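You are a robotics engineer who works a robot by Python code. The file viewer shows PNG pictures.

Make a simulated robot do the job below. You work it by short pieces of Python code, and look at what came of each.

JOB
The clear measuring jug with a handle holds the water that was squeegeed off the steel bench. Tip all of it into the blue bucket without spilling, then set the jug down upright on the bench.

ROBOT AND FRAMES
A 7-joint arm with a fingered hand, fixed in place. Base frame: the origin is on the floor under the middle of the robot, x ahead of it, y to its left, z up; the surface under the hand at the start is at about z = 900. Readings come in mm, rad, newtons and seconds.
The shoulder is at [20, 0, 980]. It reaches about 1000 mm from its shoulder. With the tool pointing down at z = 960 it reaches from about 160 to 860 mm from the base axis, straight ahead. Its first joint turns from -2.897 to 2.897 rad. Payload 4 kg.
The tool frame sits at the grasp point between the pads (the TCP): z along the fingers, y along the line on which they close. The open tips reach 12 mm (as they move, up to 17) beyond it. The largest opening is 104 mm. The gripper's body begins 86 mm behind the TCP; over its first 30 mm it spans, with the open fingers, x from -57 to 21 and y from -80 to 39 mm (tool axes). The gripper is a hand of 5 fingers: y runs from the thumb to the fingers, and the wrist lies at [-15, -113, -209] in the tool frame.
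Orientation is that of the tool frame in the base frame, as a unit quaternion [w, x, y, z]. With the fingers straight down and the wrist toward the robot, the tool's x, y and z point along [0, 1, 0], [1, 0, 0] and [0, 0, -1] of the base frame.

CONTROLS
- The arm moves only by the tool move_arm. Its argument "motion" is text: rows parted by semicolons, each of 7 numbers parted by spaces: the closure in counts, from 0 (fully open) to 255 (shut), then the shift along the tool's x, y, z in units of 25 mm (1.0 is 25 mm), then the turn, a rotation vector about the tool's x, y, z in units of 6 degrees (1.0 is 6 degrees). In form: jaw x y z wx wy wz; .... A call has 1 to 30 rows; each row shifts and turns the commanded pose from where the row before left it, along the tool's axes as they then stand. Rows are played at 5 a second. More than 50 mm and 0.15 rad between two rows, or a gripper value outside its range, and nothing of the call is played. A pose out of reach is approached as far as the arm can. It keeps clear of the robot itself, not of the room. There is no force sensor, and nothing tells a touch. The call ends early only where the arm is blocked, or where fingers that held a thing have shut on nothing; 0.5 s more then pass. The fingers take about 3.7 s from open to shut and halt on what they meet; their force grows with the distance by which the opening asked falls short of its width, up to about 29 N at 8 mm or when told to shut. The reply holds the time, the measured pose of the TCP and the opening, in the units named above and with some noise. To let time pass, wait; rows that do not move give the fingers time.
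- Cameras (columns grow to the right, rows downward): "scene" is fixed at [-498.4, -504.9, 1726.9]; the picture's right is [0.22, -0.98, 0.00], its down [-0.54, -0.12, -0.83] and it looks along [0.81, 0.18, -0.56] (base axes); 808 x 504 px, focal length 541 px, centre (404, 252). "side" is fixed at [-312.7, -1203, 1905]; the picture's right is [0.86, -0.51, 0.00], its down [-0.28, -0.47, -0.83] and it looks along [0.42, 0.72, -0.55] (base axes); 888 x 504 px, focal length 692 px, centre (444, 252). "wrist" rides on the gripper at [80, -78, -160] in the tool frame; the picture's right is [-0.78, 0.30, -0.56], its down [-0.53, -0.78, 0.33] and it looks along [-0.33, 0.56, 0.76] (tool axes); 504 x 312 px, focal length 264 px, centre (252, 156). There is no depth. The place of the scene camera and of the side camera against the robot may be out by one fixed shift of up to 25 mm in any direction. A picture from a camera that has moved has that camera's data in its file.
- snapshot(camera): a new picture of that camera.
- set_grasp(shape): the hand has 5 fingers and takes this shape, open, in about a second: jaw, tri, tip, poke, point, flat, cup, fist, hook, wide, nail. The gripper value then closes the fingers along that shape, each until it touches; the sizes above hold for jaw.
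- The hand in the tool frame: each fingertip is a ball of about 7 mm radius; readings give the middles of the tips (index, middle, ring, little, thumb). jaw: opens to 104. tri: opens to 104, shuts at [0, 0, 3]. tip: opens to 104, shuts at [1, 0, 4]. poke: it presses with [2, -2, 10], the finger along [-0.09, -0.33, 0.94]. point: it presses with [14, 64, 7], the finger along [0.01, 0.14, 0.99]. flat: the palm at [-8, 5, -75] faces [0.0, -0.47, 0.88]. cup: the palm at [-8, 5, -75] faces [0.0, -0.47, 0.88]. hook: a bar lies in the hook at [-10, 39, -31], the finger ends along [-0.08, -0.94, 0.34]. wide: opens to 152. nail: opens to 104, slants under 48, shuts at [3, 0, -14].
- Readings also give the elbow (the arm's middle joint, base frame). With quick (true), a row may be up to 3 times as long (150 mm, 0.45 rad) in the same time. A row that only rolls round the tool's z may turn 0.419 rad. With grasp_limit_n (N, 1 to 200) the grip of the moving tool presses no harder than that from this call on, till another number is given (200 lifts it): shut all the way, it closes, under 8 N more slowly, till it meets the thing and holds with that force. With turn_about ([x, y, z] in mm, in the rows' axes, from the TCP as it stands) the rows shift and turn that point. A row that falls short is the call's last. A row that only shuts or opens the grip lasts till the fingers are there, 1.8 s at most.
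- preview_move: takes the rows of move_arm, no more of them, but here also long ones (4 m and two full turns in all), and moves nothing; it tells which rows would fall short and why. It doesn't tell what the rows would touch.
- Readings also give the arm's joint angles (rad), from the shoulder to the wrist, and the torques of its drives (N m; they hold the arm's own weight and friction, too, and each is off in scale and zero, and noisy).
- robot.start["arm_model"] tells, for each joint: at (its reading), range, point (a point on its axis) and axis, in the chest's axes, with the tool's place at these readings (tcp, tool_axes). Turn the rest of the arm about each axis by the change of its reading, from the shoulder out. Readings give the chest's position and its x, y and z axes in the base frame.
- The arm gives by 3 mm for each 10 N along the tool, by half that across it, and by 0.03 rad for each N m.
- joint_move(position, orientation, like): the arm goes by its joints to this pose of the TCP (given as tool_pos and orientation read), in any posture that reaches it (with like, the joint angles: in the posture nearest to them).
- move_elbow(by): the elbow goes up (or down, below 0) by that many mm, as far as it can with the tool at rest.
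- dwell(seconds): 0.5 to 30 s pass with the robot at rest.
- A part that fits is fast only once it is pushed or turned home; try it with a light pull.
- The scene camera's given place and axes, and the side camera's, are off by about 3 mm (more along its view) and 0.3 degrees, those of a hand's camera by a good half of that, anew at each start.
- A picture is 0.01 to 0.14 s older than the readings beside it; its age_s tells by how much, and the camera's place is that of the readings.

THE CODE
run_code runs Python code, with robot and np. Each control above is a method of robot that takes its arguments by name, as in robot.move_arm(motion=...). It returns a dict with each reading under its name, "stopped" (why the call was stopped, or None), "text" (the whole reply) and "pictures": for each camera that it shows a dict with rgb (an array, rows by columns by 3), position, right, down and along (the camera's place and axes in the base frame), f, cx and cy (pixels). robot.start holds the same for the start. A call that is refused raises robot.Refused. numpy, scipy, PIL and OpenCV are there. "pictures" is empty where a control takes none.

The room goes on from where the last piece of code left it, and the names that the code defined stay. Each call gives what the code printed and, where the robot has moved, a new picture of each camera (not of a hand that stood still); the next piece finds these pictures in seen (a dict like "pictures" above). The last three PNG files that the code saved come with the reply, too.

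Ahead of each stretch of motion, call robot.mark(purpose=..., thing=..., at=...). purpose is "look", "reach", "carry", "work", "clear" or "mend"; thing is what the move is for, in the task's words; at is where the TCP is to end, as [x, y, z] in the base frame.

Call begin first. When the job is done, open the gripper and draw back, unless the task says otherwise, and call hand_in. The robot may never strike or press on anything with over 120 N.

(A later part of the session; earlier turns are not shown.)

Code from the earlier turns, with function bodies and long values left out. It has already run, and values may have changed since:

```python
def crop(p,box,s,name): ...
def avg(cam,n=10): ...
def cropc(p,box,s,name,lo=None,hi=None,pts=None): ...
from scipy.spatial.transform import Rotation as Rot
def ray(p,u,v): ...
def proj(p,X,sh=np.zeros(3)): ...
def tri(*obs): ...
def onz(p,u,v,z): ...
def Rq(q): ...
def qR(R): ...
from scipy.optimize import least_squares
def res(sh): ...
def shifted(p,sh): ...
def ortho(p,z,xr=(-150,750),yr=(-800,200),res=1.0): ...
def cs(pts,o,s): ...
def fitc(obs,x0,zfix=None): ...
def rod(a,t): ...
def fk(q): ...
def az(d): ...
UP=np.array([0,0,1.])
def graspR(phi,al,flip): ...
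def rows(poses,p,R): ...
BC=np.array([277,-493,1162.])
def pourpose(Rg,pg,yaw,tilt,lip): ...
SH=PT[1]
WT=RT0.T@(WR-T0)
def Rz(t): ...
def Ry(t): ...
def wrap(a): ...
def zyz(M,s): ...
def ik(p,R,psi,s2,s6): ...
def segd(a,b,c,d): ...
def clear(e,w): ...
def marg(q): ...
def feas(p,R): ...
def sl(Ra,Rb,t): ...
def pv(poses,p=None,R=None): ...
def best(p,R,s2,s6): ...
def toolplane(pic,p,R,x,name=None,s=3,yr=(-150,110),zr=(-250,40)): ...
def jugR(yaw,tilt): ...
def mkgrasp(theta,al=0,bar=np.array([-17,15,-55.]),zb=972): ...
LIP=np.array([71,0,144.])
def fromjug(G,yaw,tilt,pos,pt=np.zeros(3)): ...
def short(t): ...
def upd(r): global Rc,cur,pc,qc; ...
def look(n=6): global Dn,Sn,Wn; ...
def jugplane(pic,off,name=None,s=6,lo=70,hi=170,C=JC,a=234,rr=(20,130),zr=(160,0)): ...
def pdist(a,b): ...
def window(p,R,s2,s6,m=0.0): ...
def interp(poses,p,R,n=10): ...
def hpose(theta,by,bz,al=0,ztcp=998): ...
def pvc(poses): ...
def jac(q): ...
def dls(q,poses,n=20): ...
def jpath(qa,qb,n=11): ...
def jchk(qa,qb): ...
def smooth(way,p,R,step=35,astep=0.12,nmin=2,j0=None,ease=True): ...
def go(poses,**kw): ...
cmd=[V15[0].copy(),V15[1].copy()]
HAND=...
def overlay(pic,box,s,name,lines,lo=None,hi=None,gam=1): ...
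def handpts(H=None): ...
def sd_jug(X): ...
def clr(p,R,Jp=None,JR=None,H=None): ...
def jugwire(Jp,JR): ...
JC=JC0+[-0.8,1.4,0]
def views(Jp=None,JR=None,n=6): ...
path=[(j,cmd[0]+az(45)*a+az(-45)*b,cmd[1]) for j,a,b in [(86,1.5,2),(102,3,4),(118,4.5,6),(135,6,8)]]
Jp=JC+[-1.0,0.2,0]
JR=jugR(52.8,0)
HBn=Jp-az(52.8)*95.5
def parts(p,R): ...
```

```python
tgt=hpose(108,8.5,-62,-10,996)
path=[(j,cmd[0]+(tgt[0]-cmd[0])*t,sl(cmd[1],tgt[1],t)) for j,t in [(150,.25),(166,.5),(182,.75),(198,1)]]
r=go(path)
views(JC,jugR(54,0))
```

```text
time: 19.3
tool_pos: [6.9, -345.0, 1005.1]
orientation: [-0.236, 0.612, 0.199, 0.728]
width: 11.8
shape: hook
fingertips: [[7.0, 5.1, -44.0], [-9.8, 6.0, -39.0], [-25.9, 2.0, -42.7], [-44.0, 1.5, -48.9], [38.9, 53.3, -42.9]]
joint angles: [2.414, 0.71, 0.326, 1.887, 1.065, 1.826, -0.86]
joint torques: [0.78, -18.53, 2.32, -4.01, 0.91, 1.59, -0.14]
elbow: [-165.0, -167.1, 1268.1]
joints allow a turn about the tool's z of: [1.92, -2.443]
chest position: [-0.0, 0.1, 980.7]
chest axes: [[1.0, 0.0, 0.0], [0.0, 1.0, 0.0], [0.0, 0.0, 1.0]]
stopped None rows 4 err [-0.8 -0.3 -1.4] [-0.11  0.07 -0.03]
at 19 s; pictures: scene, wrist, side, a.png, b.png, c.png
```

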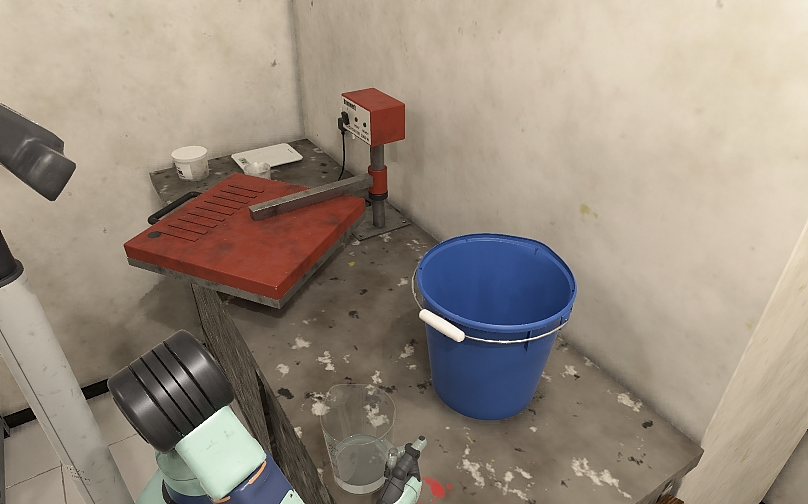

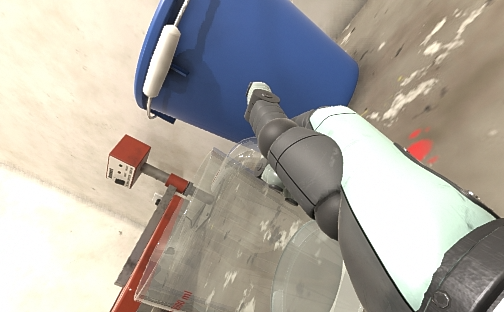

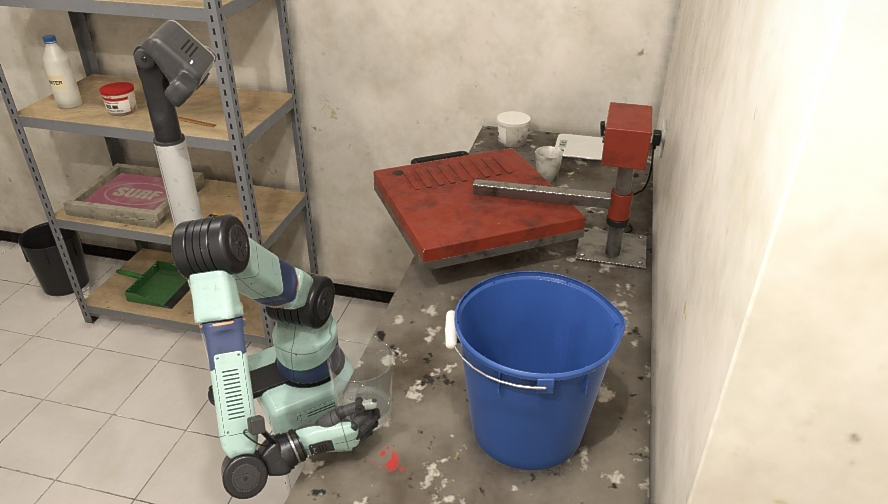

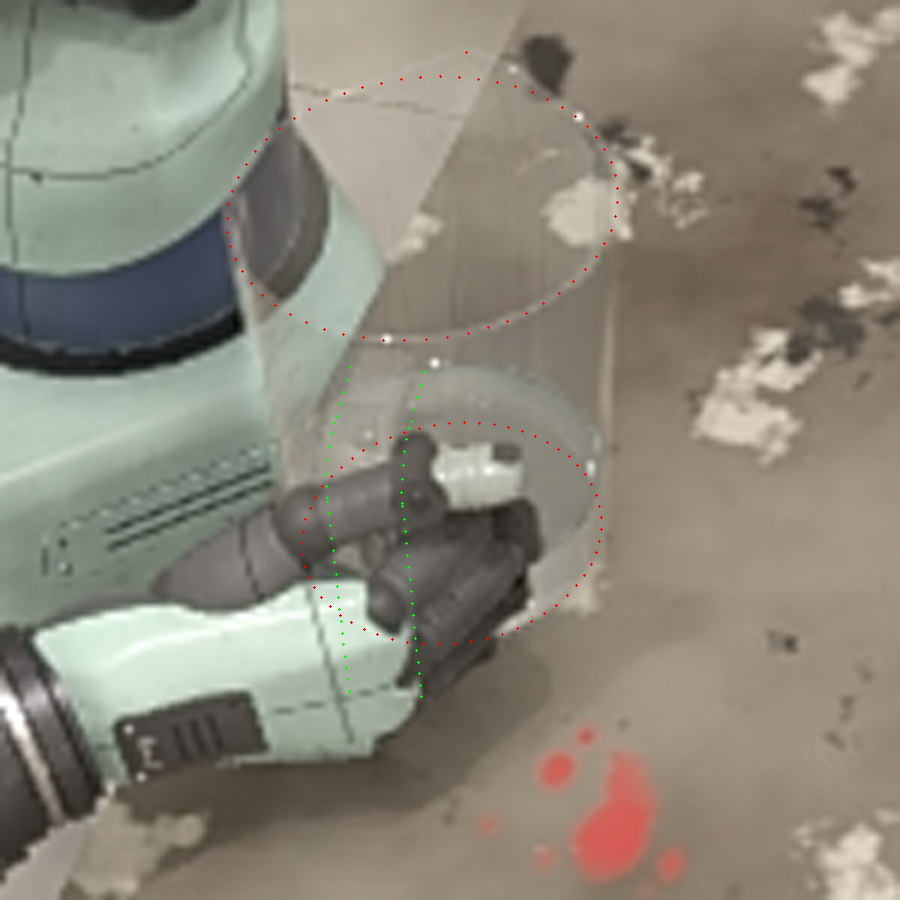

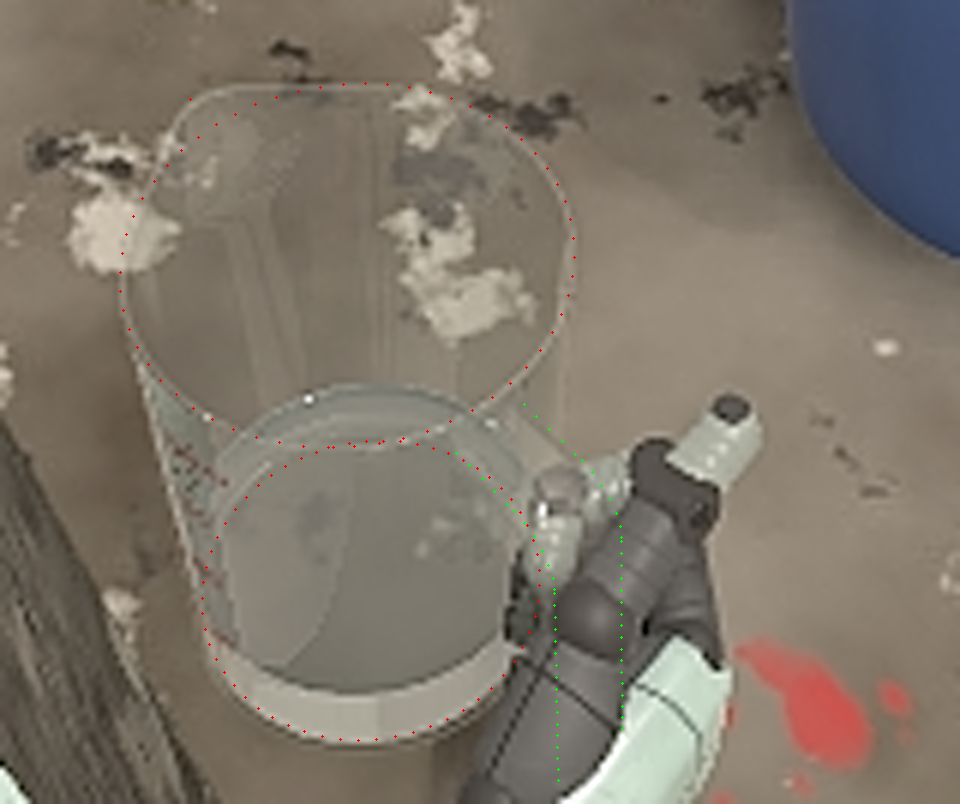

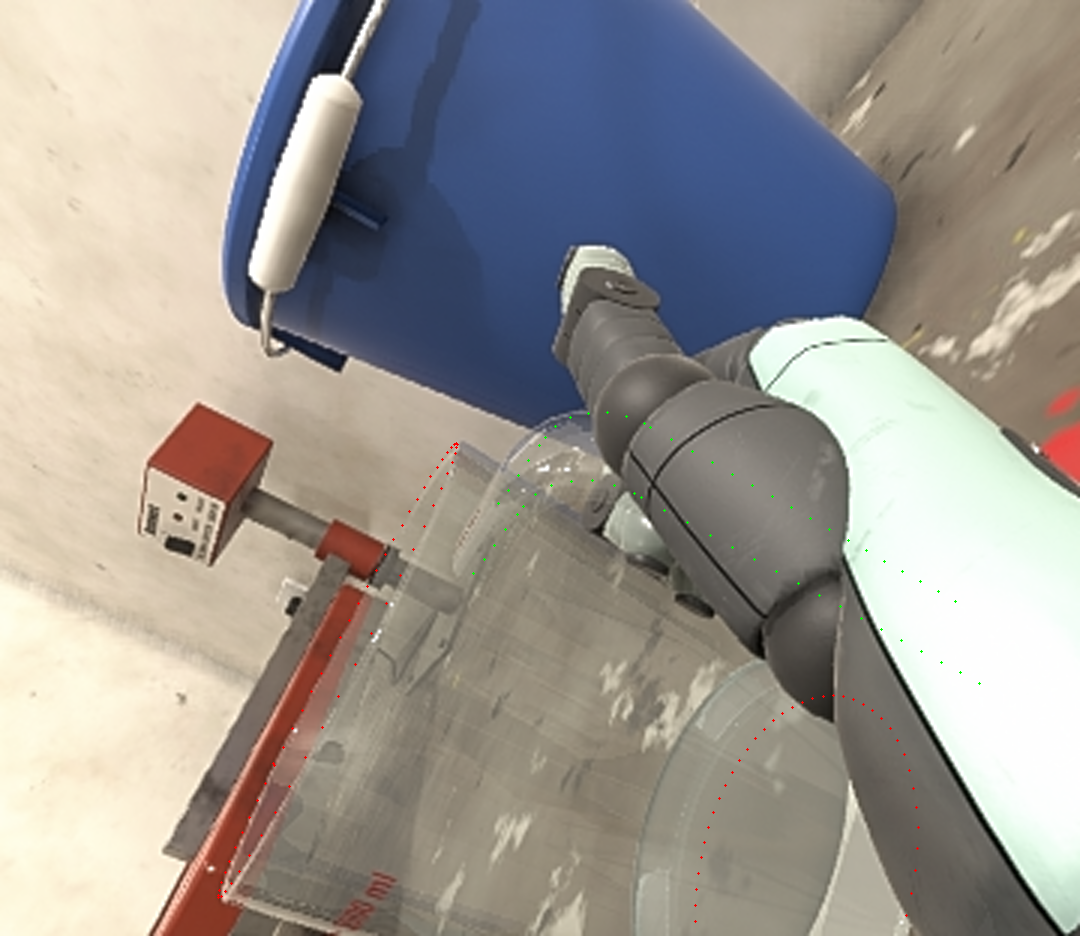

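```python
r=go([(255,cmd[0],cmd[1]),(255,cmd[0],cmd[1])])
views(JC,jugR(54,0))
```

```text
time: 20.5
tool_pos: [7.4, -344.7, 1005.2]
orientation: [-0.235, 0.612, 0.2, 0.728]
width: 5.2
shape: hook
fingertips: [[6.3, 2.4, -51.5], [-9.9, 3.6, -51.4], [-26.7, 2.3, -52.8], [-44.4, 0.0, -53.6], [39.8, 52.7, -43.0]]
joint angles: [2.414, 0.71, 0.328, 1.888, 1.065, 1.826, -0.862]
joint torques: [0.97, -17.69, 2.14, -4.82, 0.92, 1.57, -0.09]
elbow: [-165.0, -167.1, 1268.1]
joints allow a turn about the tool's z of: [1.92, -2.443]
chest position: [-0.0, 0.1, 980.7]
chest axes: [[1.0, 0.0, 0.0], [0.0, 1.0, 0.0], [0.0, 0.0, 1.0]]
stopped None rows 2 err [-0.3  0.  -1.3] [-0.27  0.02 -0.05]
at 21 s; pictures: scene, wrist, side, a.png, b.png, c.png
```

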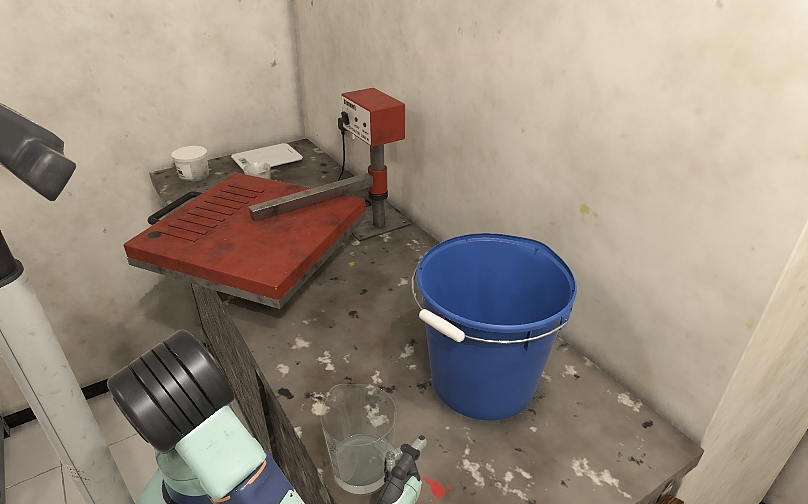

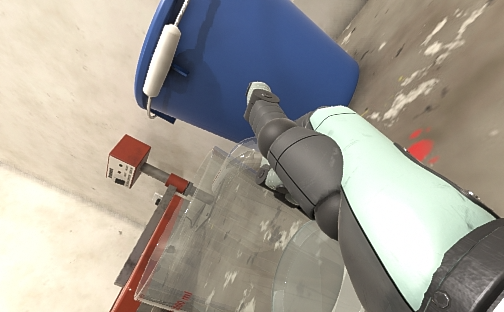

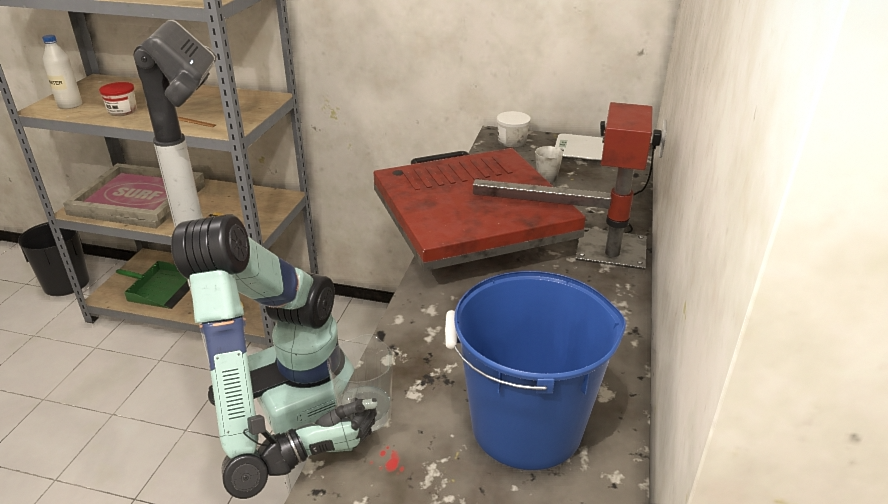

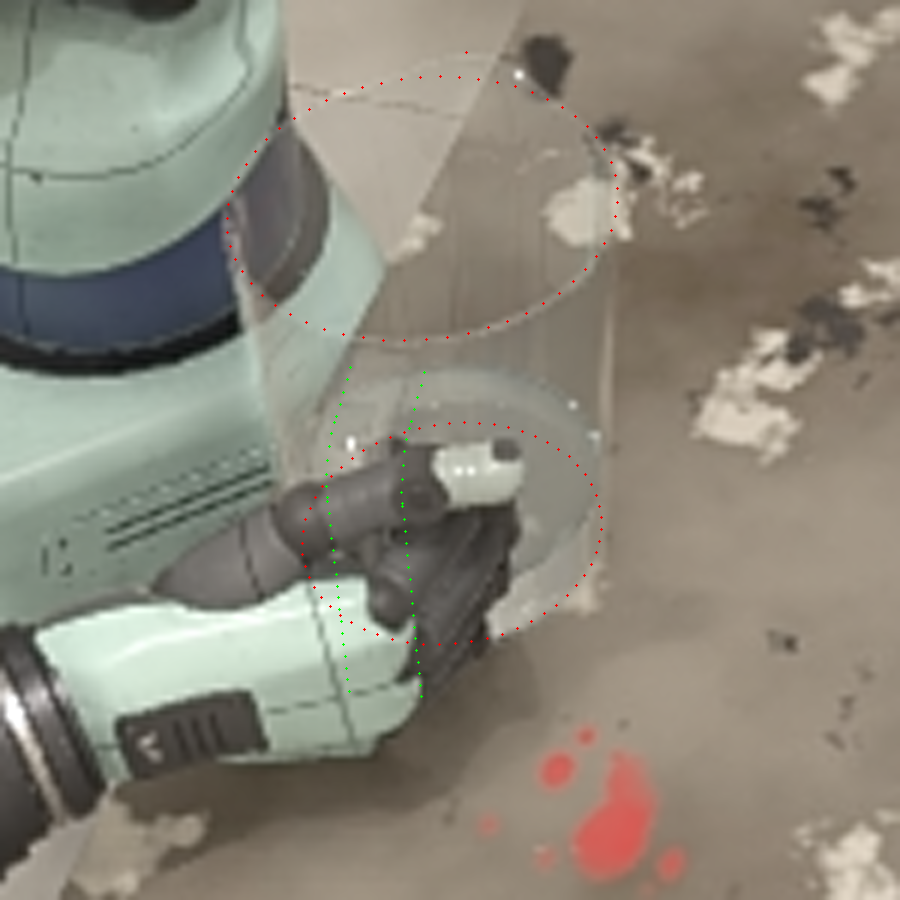

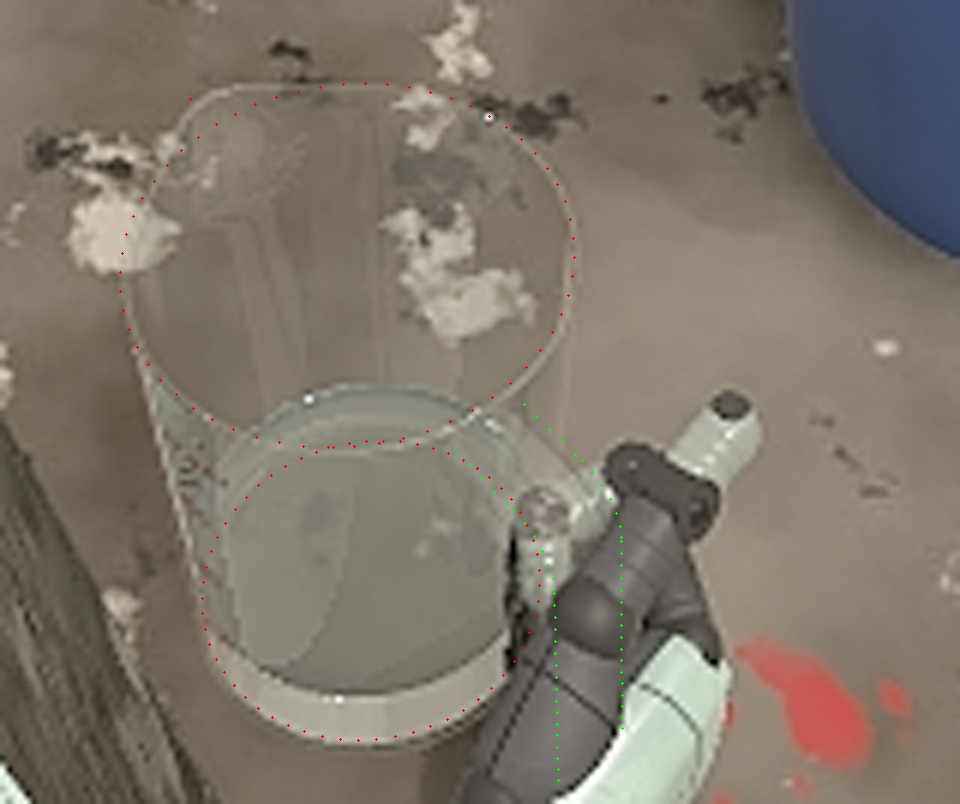

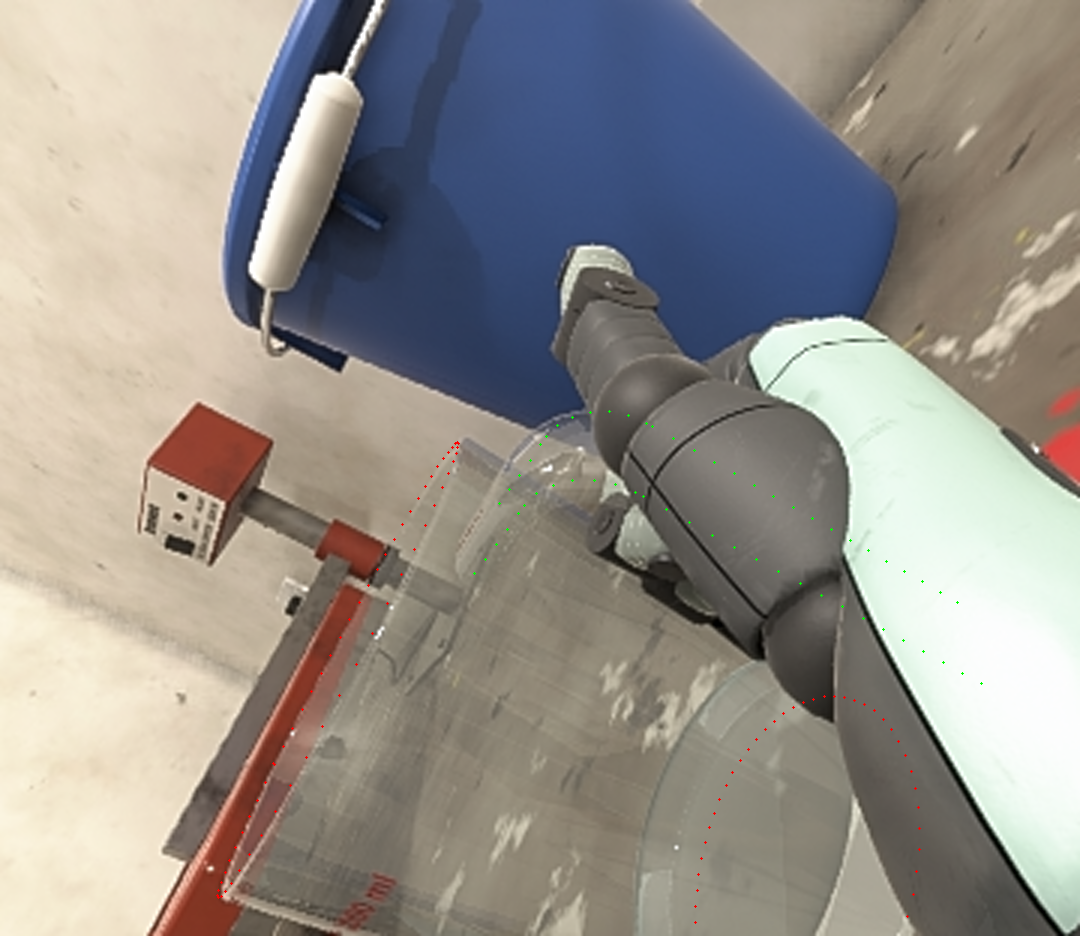

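```python
grasp_cmd=[cmd[0].copy(),cmd[1].copy()];Wg=Wn
Jp=JC+[-1.5,-0.3,0];JR=jugR(52.8,0)
G=(None,None,JR.T@(pc-Jp),JR.T@Rc);print(G[2],G[3])
robot.mark(purpose='carry',thing='measuring jug',at=fromjug(G,35,50,BC-az(35)*35+[0,0,115],LIP)[0].round().tolist())
path=[(255,cmd[0]+UP*h+az(-45)*b,cmd[1]) for h,b in [(4,0),(12,1),(24,3),(36,6),(42,8)]]
r=go(path)
def jugnow():
    JR_=Rc@G[3].T;return pc-JR_@G[2],JR_
views(*jugnow())
```

```text
[-37.33236707  -8.3752235  105.2       ] [[-0.16236412 -0.28983014  0.94320538]
 [ 0.05283472 -0.95707147 -0.28499594]
 [ 0.98531537  0.00356088  0.17070716]]
time: 22.2
tool_pos: [13.4, -350.7, 1048.6]
orientation: [-0.234, 0.612, 0.2, 0.728]
width: 1.8
shape: hook
fingertips: [[7.4, -1.3, -54.5], [-9.8, -0.4, -59.5], [-27.0, -0.8, -62.3], [-43.6, 0.5, -57.5], [50.6, 47.8, -41.4]]
joint angles: [2.428, 0.623, 0.37, 1.881, 1.119, 1.848, -0.77]
joint torques: [0.73, -18.29, 2.74, -5.81, 1.58, 2.43, 0.11]
elbow: [-147.1, -143.5, 1288.1]
joints allow a turn about the tool's z of: [1.745, -2.618]
chest position: [-0.0, 0.1, 980.7]
chest axes: [[1.0, 0.0, 0.0], [0.0, 1.0, 0.0], [0.0, 0.0, 1.0]]
stopped None rows 5 err [ 0.1 -0.3  0.1] [-0.34 -0.   -0.13]
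at 22 s; pictures: scene, wrist, side, a.png, b.png, c.png
```

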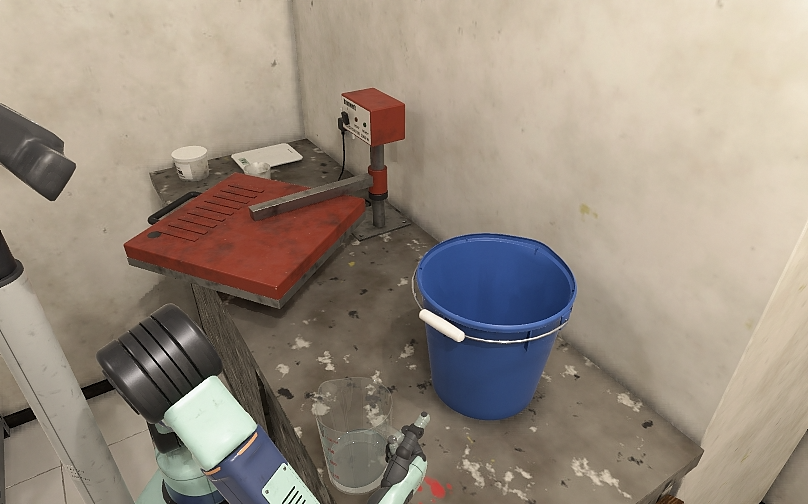

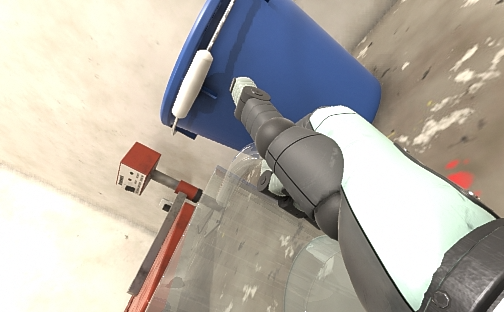

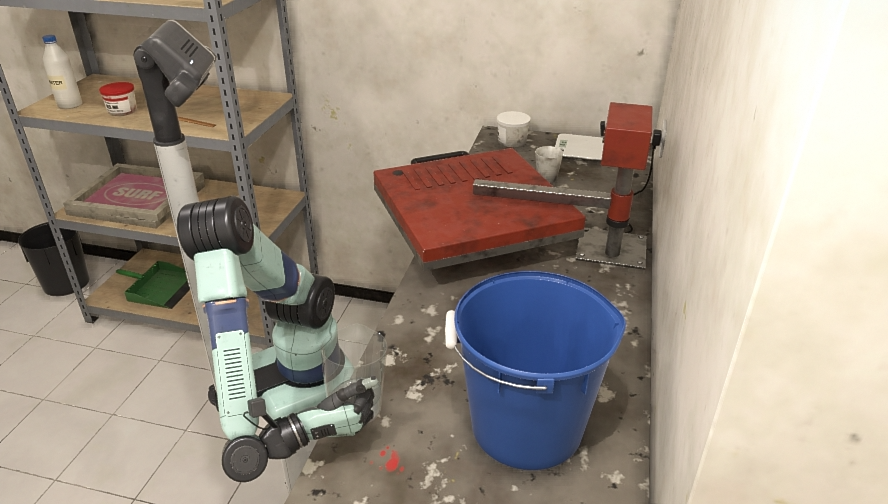

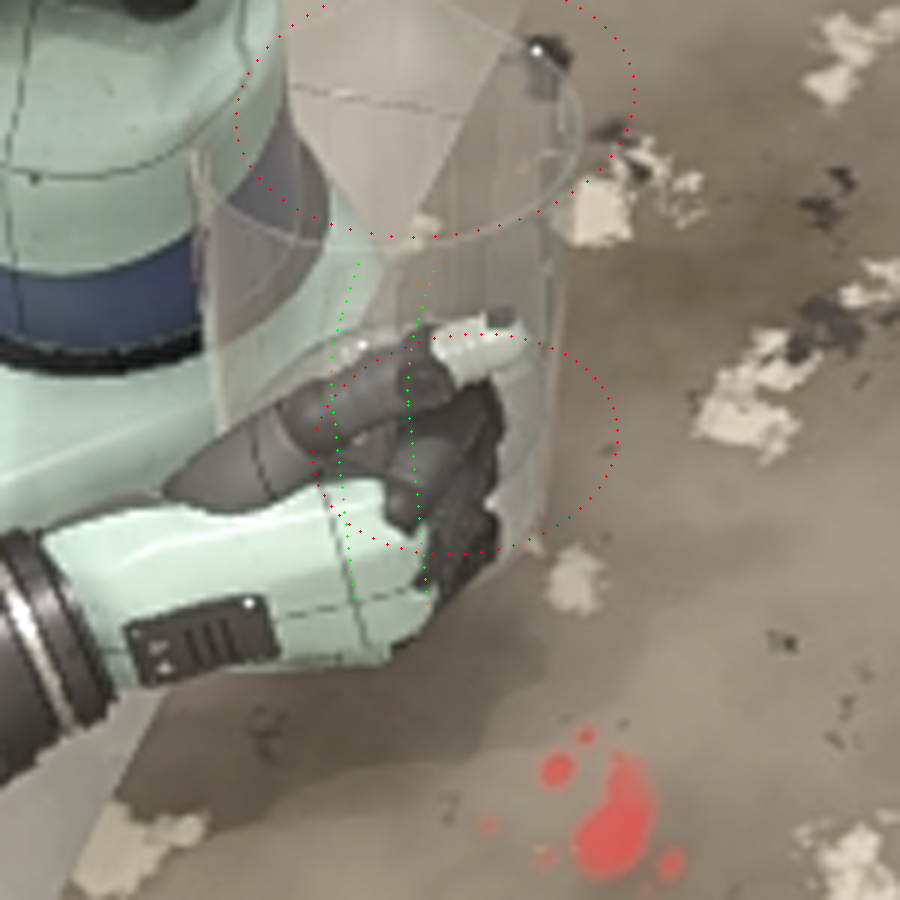

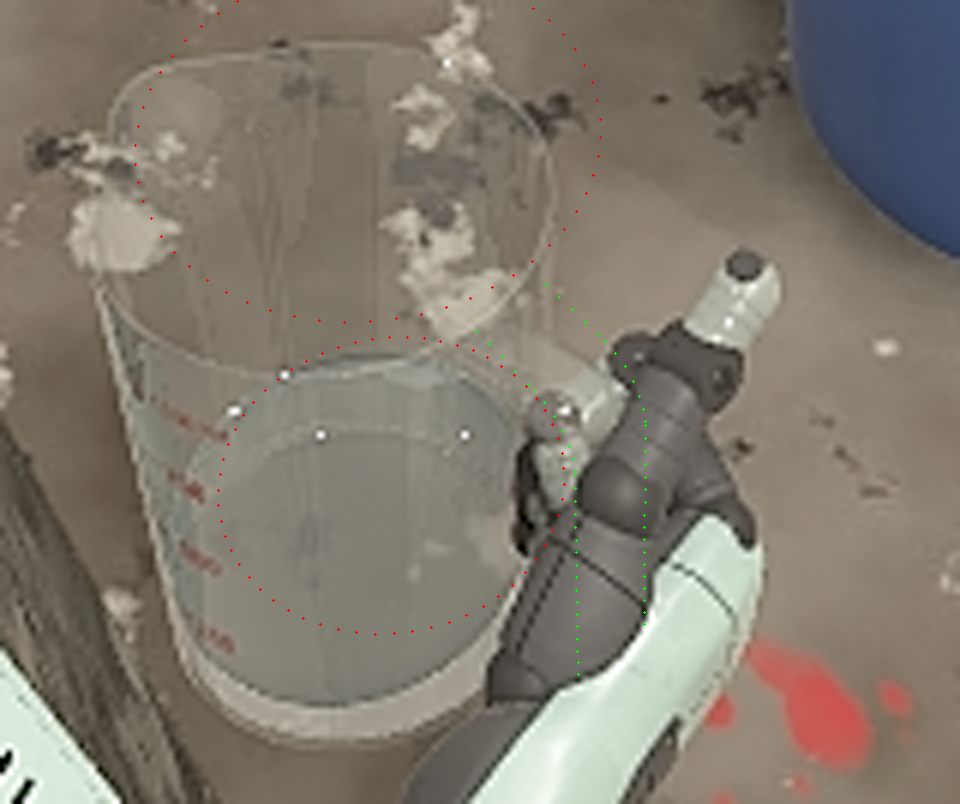

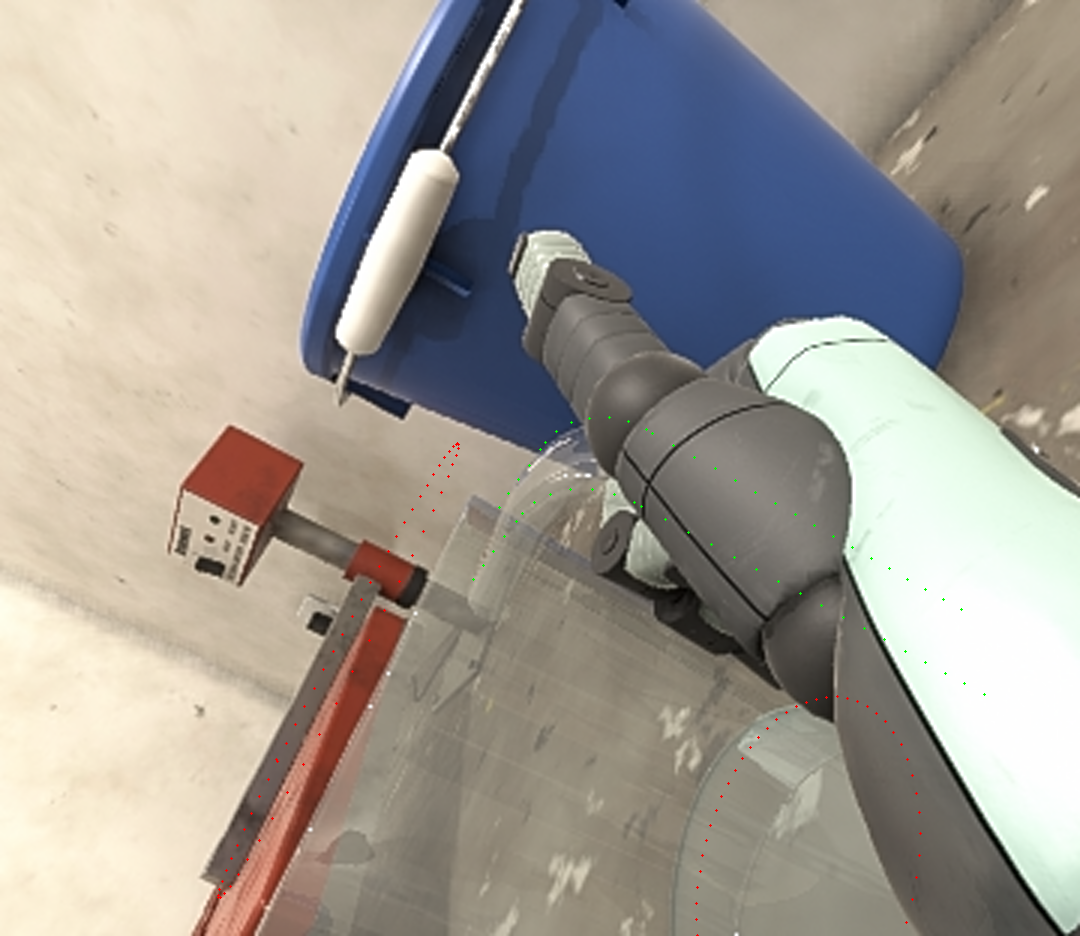

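```python
aa=np.radians(np.arange(-180,180,1.));rr_=59+12*np.exp(-(np.degrees(aa)/19)**2);RIM=np.stack([rr_*np.cos(aa),rr_*np.sin(aa),np.full_like(aa,144.6)],1)
def jugwire(Jp,JR):
    t=np.radians(np.arange(0,360,6));c=lambda r_,z: np.stack([r_*np.cos(t),r_*np.sin(t),np.full_like(t,z)],1)
    a=np.radians(np.arange(0,91,15));pr=[(u,131.5) for u in range(58,81,5)]+[(80.5+15*np.sin(x),116.5+15*np.cos(x)) for x in a]+[(95.5,z) for z in range(35,116,5)]
    h=np.array([[-u,s*11,z] for u,z in pr for s in(-1,1)])
    return [(np.vstack([RIM[::5],c(48.5,3)])@JR.T+Jp,(255,0,0),1),(h@JR.T+Jp,(0,255,0),1)]
def fitjug(obs,Jp,JR):
    c0=Jp+JR@[0,0,144.6]
    def pose(x):
        R=Rot.from_rotvec(x[3:]/100).as_matrix()@JR;return c0+x[:3]-R@[0,0,144.6],R
    def res(x):
        p,R=pose(x);out=[]
        for pic,pts in obs:
            uv=proj(pic,RIM@R.T+p);a=uv;b=np.roll(uv,-1,0)
            for q in pts:
                t=np.clip(((q-a)*(b-a)).sum(1)/((b-a)**2).sum(1),0,1);out.append(np.linalg.norm(a+t[:,None]*(b-a)-q,axis=1).min())
        return np.r_[out,x*0.003]
    r=least_squares(res,np.zeros(6),loss='soft_l1');print('rms',np.sqrt(np.mean(r.fun[:-6]**2)).round(2));return pose(r.x)
rs=cs([(110,120),(125,85),(160,66),(230,54),(330,43),(400,48),(500,90),(545,150),(555,200),(540,260),(500,310),(440,345),(370,368),(285,376),(220,368),(160,345),(115,305),(98,270)],(300,370),6)
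rd=cs([(195,150),(200,180),(240,220),(300,243),(400,250),(470,236),(540,200),(575,155),(580,120),(565,80),(535,52),(440,5)],(290,325),6)
rw=cs([(472,498),(415,617),(370,707),(310,830)],(60,0),3)
Jp,JR=fitjug([(Sn,rs),(Dn,rd),(Wn,rw)],*jugnow())
def report(Jp,JR):
    print('base',Jp.round(1),'axis',JR[:,2].round(3),'tilt',np.degrees(np.arccos(JR[2,2])).round(1),'yaw',np.degrees(np.arctan2(JR[1,0],JR[0,0])).round(1))
    print('handle in tool',[(Rc.T@(Jp+JR@[-95.5,0,z]-pc)).round(1) for z in (35,76,116)],'top arm',(Rc.T@(Jp+JR@[-72,0,126]-pc)).round(1),'dir',(Rc.T@JR[:,0]).round(2))
report(Jp,JR)
L=jugwire(Jp,JR);overlay(Dn,(290,305,440,455),6,'a.png',L,gam=.8);overlay(Sn,(300,370,460,504),6,'b.png',L,gam=.8);overlay(Wn,(60,0,420,312),3,'c.png',L)
```

```text
rms 0.45
base [   1.6 -314.9  932.9] axis [0.094 0.051 0.994] tilt 6.1 yaw 61.5
handle in tool [array([-59.3,   5.4, -81.9]), array([-19.8,   6.1, -70.7]), array([ 18.6,   6.9, -59.7])] top arm [ 22.6  -3.1 -36.5] dir [-0.24 -0.43  0.87]
at 22 s; pictures: a.png, b.png, c.png
```

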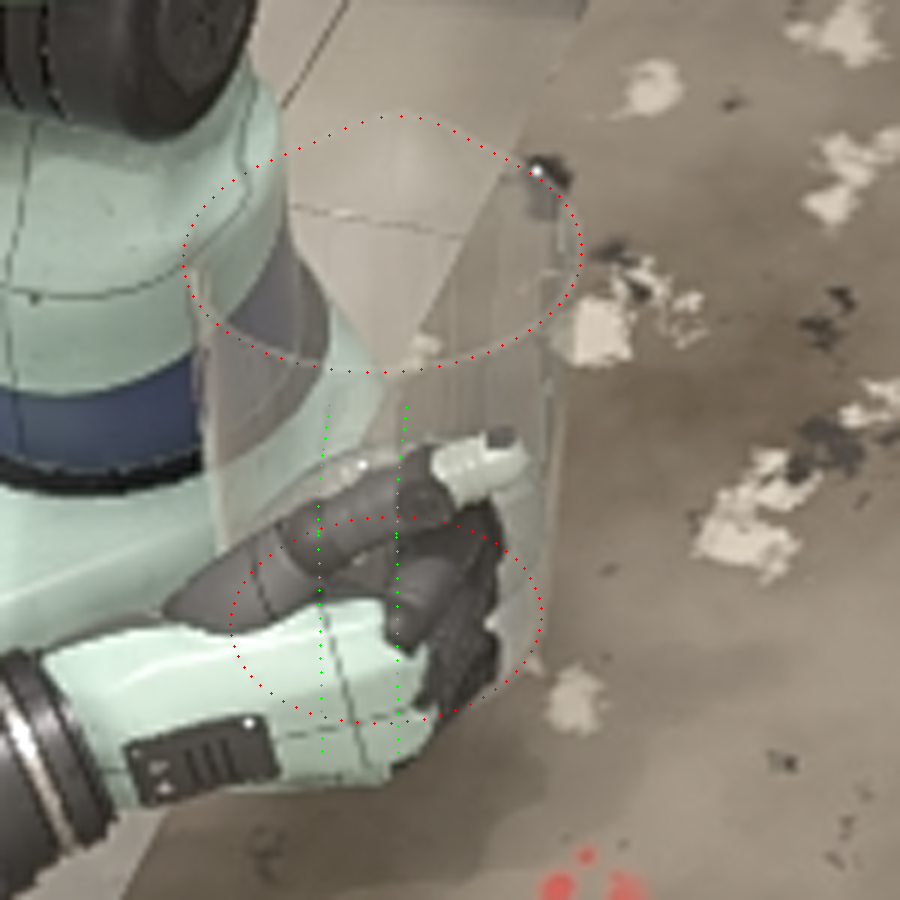

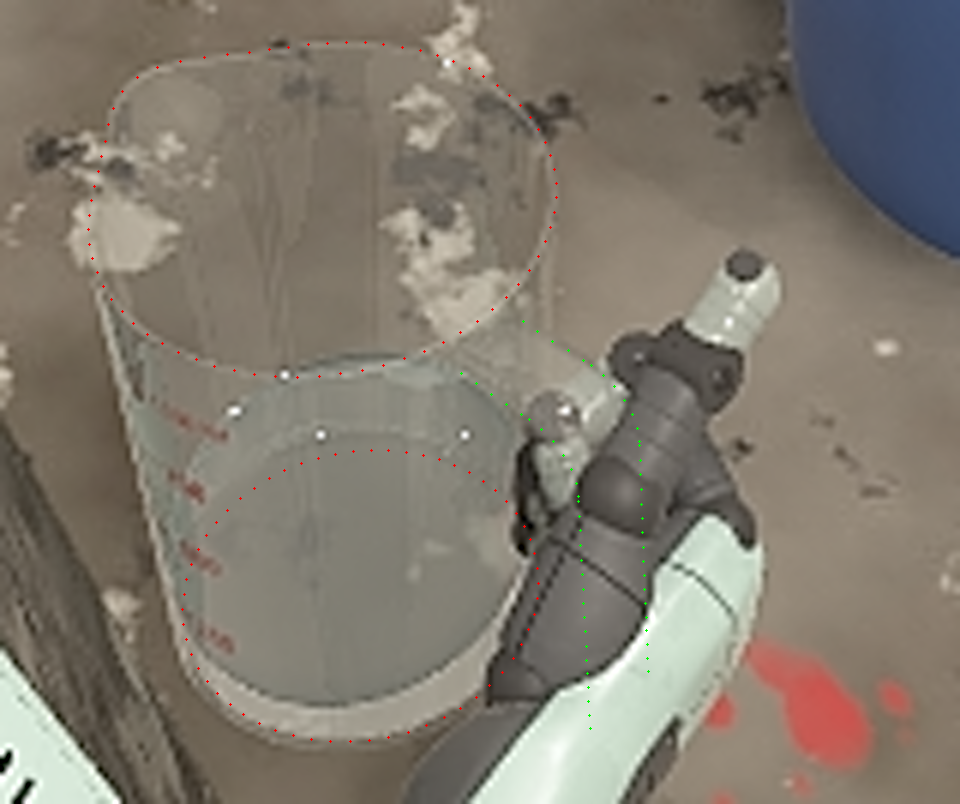

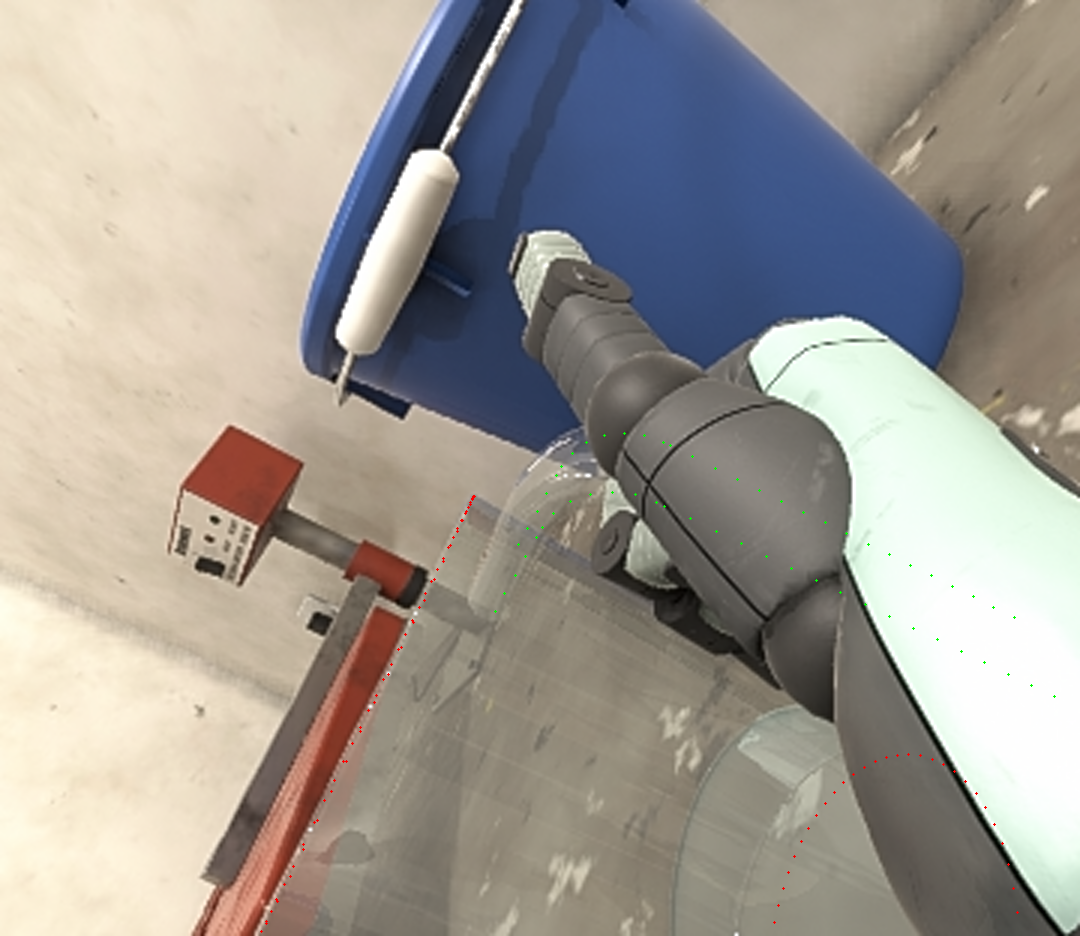

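```python
G=(None,None,JR.T@(cmd[0]-Jp),JR.T@cmd[1]);W1=Wn
t_=np.radians(np.arange(0,360,10))
JPTS=np.vstack([np.stack([(48.5+z*.075)*np.cos(t_),(48.5+z*.075)*np.sin(t_),np.full_like(t_,z)],1) for z in np.linspace(0,144,13)]+[RIM[::6]]+[[[-100,0,z] for z in range(30,135,10)]])
def sd_bucket(X):
    r=np.hypot(X[:,0]-BC[0],X[:,1]-BC[1]);z=np.clip(X[:,2],900,1160);d=np.hypot(r-(100+(z-900)*39/260),X[:,2]-z)-7
    a=np.array([172,-385,1142.]);b=np.array([131,-454,1135.]);s=np.clip((X-a)@(b-a)/((b-a)@(b-a)),-.1,1.1)
    return np.minimum(d,np.linalg.norm(X-(a+s[:,None]*(b-a)),axis=1)-12)
def jugof(p,R):
    JR_=R@G[3].T;return p-JR_@G[2],JR_
def chk(path):
    o=[]
    for _,p,R in path:
        a,b=jugof(p,R);X=JPTS@b.T+a;P_,r_,_n=handpts()
        o.append((int(sd_bucket(X).min()),int((sd_bucket(P_@R.T+p)-r_).min()),int(np.degrees(np.arccos(b[2,2])))))
    return o
def mkpour(yaw):
    carry=[(255,*fromjug(G,56,8,[15,-345,1060])),(255,*fromjug(G,(56+yaw)/2,20,[60,-440,1205])),(255,*fromjug(G,yaw,40,[140,-535,1240])),(255,*fromjug(G,yaw,60,BC+az(yaw)*0+[0,0,88],LIP))]
    pour=[(255,*fromjug(G,yaw,t,BC+az(yaw)*b+[0,0,z],LIP)) for t,b,z in [(70,6,62),(80,10,40),(90,10,26),(100,8,20),(115,5,18)]]
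    return carry,pour
for yaw in (30,36,42,48):
    carry,pour=mkpour(yaw);path=smooth(carry,*cmd,step=26,astep=0.07)
    print(yaw,len(path),short(pv(path[::2]+pour,*cmd)),min(c[0] for c in chk(path+pour)),min(c[1] for c in chk(path+pour)))
    Q=dls(qc,carry+pour,6);print(Q[5::6].round(2),[round(pdist(SH,fk(q)[2][3])) for q in Q[5::6]])
```

```text
30 25 ok 28 78
[[ 2.46  0.39  0.43  1.81  1.37  1.9  -0.53]
 [ 2.37  0.22  0.48  1.51  1.53  1.59 -0.29]
 [ 2.12  0.2   0.54  1.34  1.32  1.07 -0.33]
 [ 2.    0.23  0.53  1.23  1.02  0.97 -0.4 ]
 [ 1.95  0.18  0.54  1.27  0.91  0.91 -0.45]
 [ 1.89  0.14  0.54  1.3   0.77  0.85 -0.47]
 [ 1.83  0.1   0.55  1.31  0.6   0.79 -0.45]
 [ 1.76  0.08  0.56  1.31  0.39  0.75 -0.4 ]
 [ 1.64  0.06  0.6   1.32  0.01  0.72 -0.26]] [119, 143, 164, 173, 176, 180, 184, 187, 190]
36 25 ok 28 78
[[ 2.46  0.39  0.43  1.81  1.37  1.9  -0.53]
 [ 2.36  0.25  0.49  1.48  1.51  1.62 -0.28]
 [ 2.1   0.25  0.53  1.28  1.3   1.17 -0.33]
 [ 1.95  0.31  0.51  1.14  1.01  1.06 -0.42]
 [ 1.91  0.25  0.51  1.18  0.92  1.01 -0.5 ]
 [ 1.86  0.19  0.51  1.23  0.82  0.94 -0.55]
 [ 1.81  0.14  0.51  1.27  0.68  0.88 -0.57]
 [ 1.74  0.1   0.52  1.28  0.52  0.82 -0.56]
 [ 1.64  0.06  0.55  1.31  0.2   0.74 -0.48]] [119, 140, 164, 177, 179, 182, 185, 187, 190]
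42 25 ok 28 78
[[ 2.46  0.39  0.43  1.81  1.37  1.9  -0.53]
 [ 2.34  0.28  0.49  1.44  1.49  1.65 -0.27]
 [ 2.08  0.31  0.53  1.21  1.28  1.27 -0.33]
 [ 1.9   0.39  0.5   1.03  1.    1.16 -0.43]
 [ 1.87  0.32  0.49  1.1   0.93  1.1  -0.53]
 [ 1.83  0.25  0.49  1.16  0.84  1.03 -0.61]
 [ 1.79  0.19  0.49  1.21  0.74  0.96 -0.67]
 [ 1.73  0.14  0.49  1.25  0.61  0.9  -0.69]
 [ 1.64  0.07  0.52  1.3   0.37  0.79 -0.67]] [119, 139, 166, 180, 182, 184, 186, 187, 189]
48 24 ok 28 78
[[ 2.46  0.39  0.43  1.81  1.37  1.9  -0.53]
 [ 2.33  0.31  0.5   1.41  1.48  1.69 -0.26]
 [ 2.06  0.37  0.52  1.13  1.26  1.37 -0.32]
 [ 1.84  0.48  0.48  0.91  0.98  1.26 -0.43]
 [ 1.82  0.4   0.48  1.    0.92  1.2  -0.55]
 [ 1.8   0.32  0.47  1.08  0.86  1.13 -0.66]
 [ 1.77  0.24  0.47  1.15  0.78  1.06 -0.74]
 [ 1.73  0.18  0.47  1.2   0.69  0.98 -0.79]
 [ 1.65  0.08  0.49  1.29  0.51  0.85 -0.84]] [119, 139, 168, 183, 184, 185, 186, 188, 189]
at 22 s; pictures: scene, wrist, side
```

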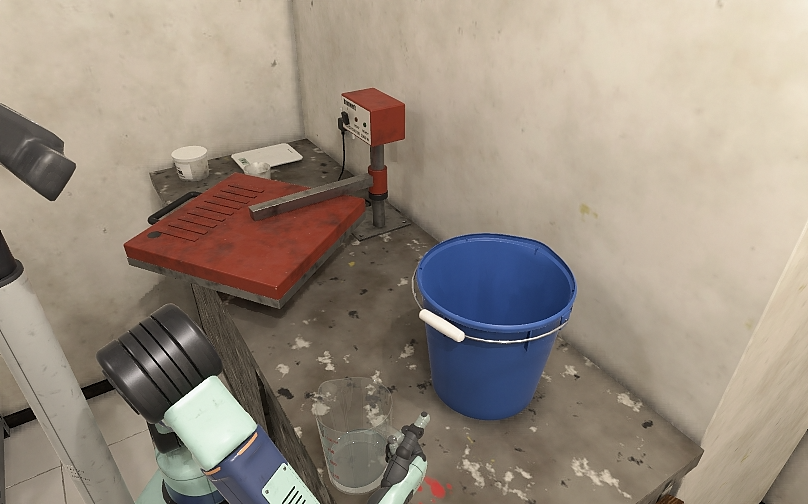

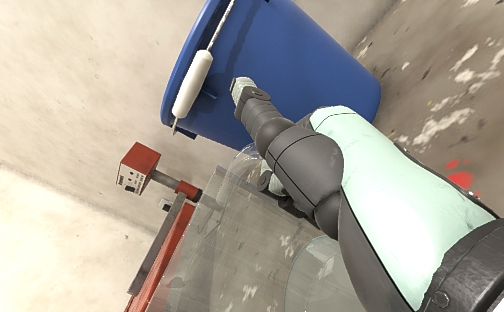

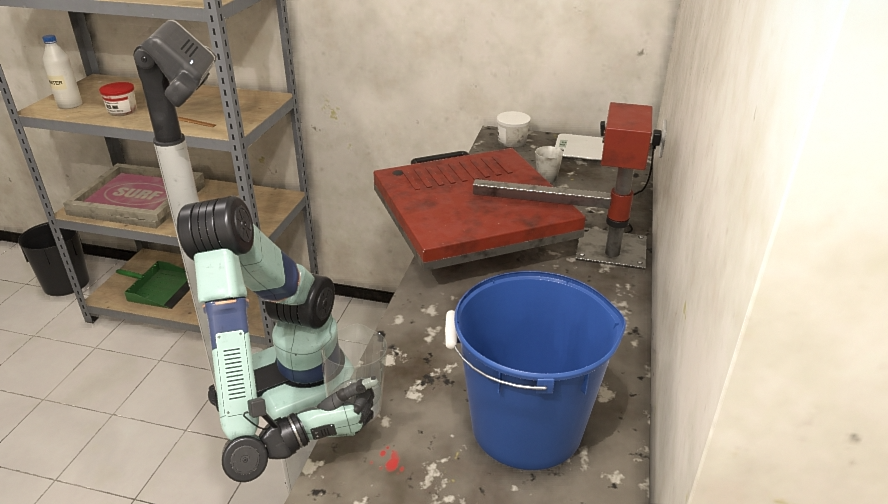

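```python
YAW=36
carry=[(255,*fromjug(G,53,6,[18,-352,1065])),(255,*fromjug(G,42,11,[68,-440,1200])),(255,*fromjug(G,37,26,[125,-525,1226])),(255,*fromjug(G,YAW,45,BC-az(YAW)*4+[0,0,125],LIP))]
_,pour=mkpour(YAW)
path=smooth(carry,*cmd,step=25,astep=0.065);print(len(path),chk(path))
Q=dls(qc,path,1);print(Q.max(0).round(2),min(round(pdist(SH,fk(q)[2][3])) for q in Q))
if min(c[0] for c in chk(path))>20: r=go(path)
def views2(n=6,half=85):
    look(n);a,b=jugnow();L=jugwire(a,b);c=a+b@[-15,0,72]
    for pic,nm in ((Dn,'a.png'),(Sn,'b.png')):
        u,v=proj(pic,c).astype(int);overlay(pic,(max(u-half,0),max(v-half,0),u+half,min(v+half,504)),5,nm,L,gam=.8)
    overlay(Wn,(60,0,420,312),3,'c.png',L)
views2()
```

```text
24 [(115, 115, 5), (106, 106, 5), (96, 92, 5), (91, 83, 5), (88, 78, 5), (84, 80, 5), (78, 82, 6), (71, 88, 6), (63, 96, 6), (53, 104, 7), (46, 109, 8), (45, 116, 9), (39, 122, 10), (35, 125, 12), (34, 127, 15), (36, 130, 18), (38, 133, 22), (40, 136, 26), (40, 138, 29), (41, 140, 33), (41, 142, 36), (40, 145, 40), (38, 147, 43), (37, 147, 44)]
[ 2.47  0.6   0.52  1.88  1.6   1.88 -0.22] 119
time: 27.6
tool_pos: [207.9, -568.6, 1341.9]
orientation: [0.051, 0.815, 0.213, 0.537]
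width: 0.1
shape: hook
fingertips: [[7.9, -2.4, -57.4], [-10.1, -1.9, -60.3], [-27.4, -1.8, -64.7], [-42.7, -0.7, -66.0], [50.6, 47.8, -41.4]]
joint angles: [1.969, 0.367, 0.485, 1.122, 1.178, 1.114, -0.321]
joint torques: [0.35, -17.58, 1.9, -13.72, 2.03, -0.46, 0.04]
elbow: [-32.2, -126.9, 1336.5]
joints allow a turn about the tool's z of: [1.396, -1.571]
chest position: [-0.0, -0.0, 980.7]
chest axes: [[1.0, 0.0, 0.0], [0.0, 1.0, 0.0001], [0.0, -0.0001, 1.0]]
stopped None rows 24 err [0.2 0.3 0.4] [ 0.1  -0.03 -0.05]
at 28 s; pictures: scene, wrist, side, a.png, b.png, c.png
```

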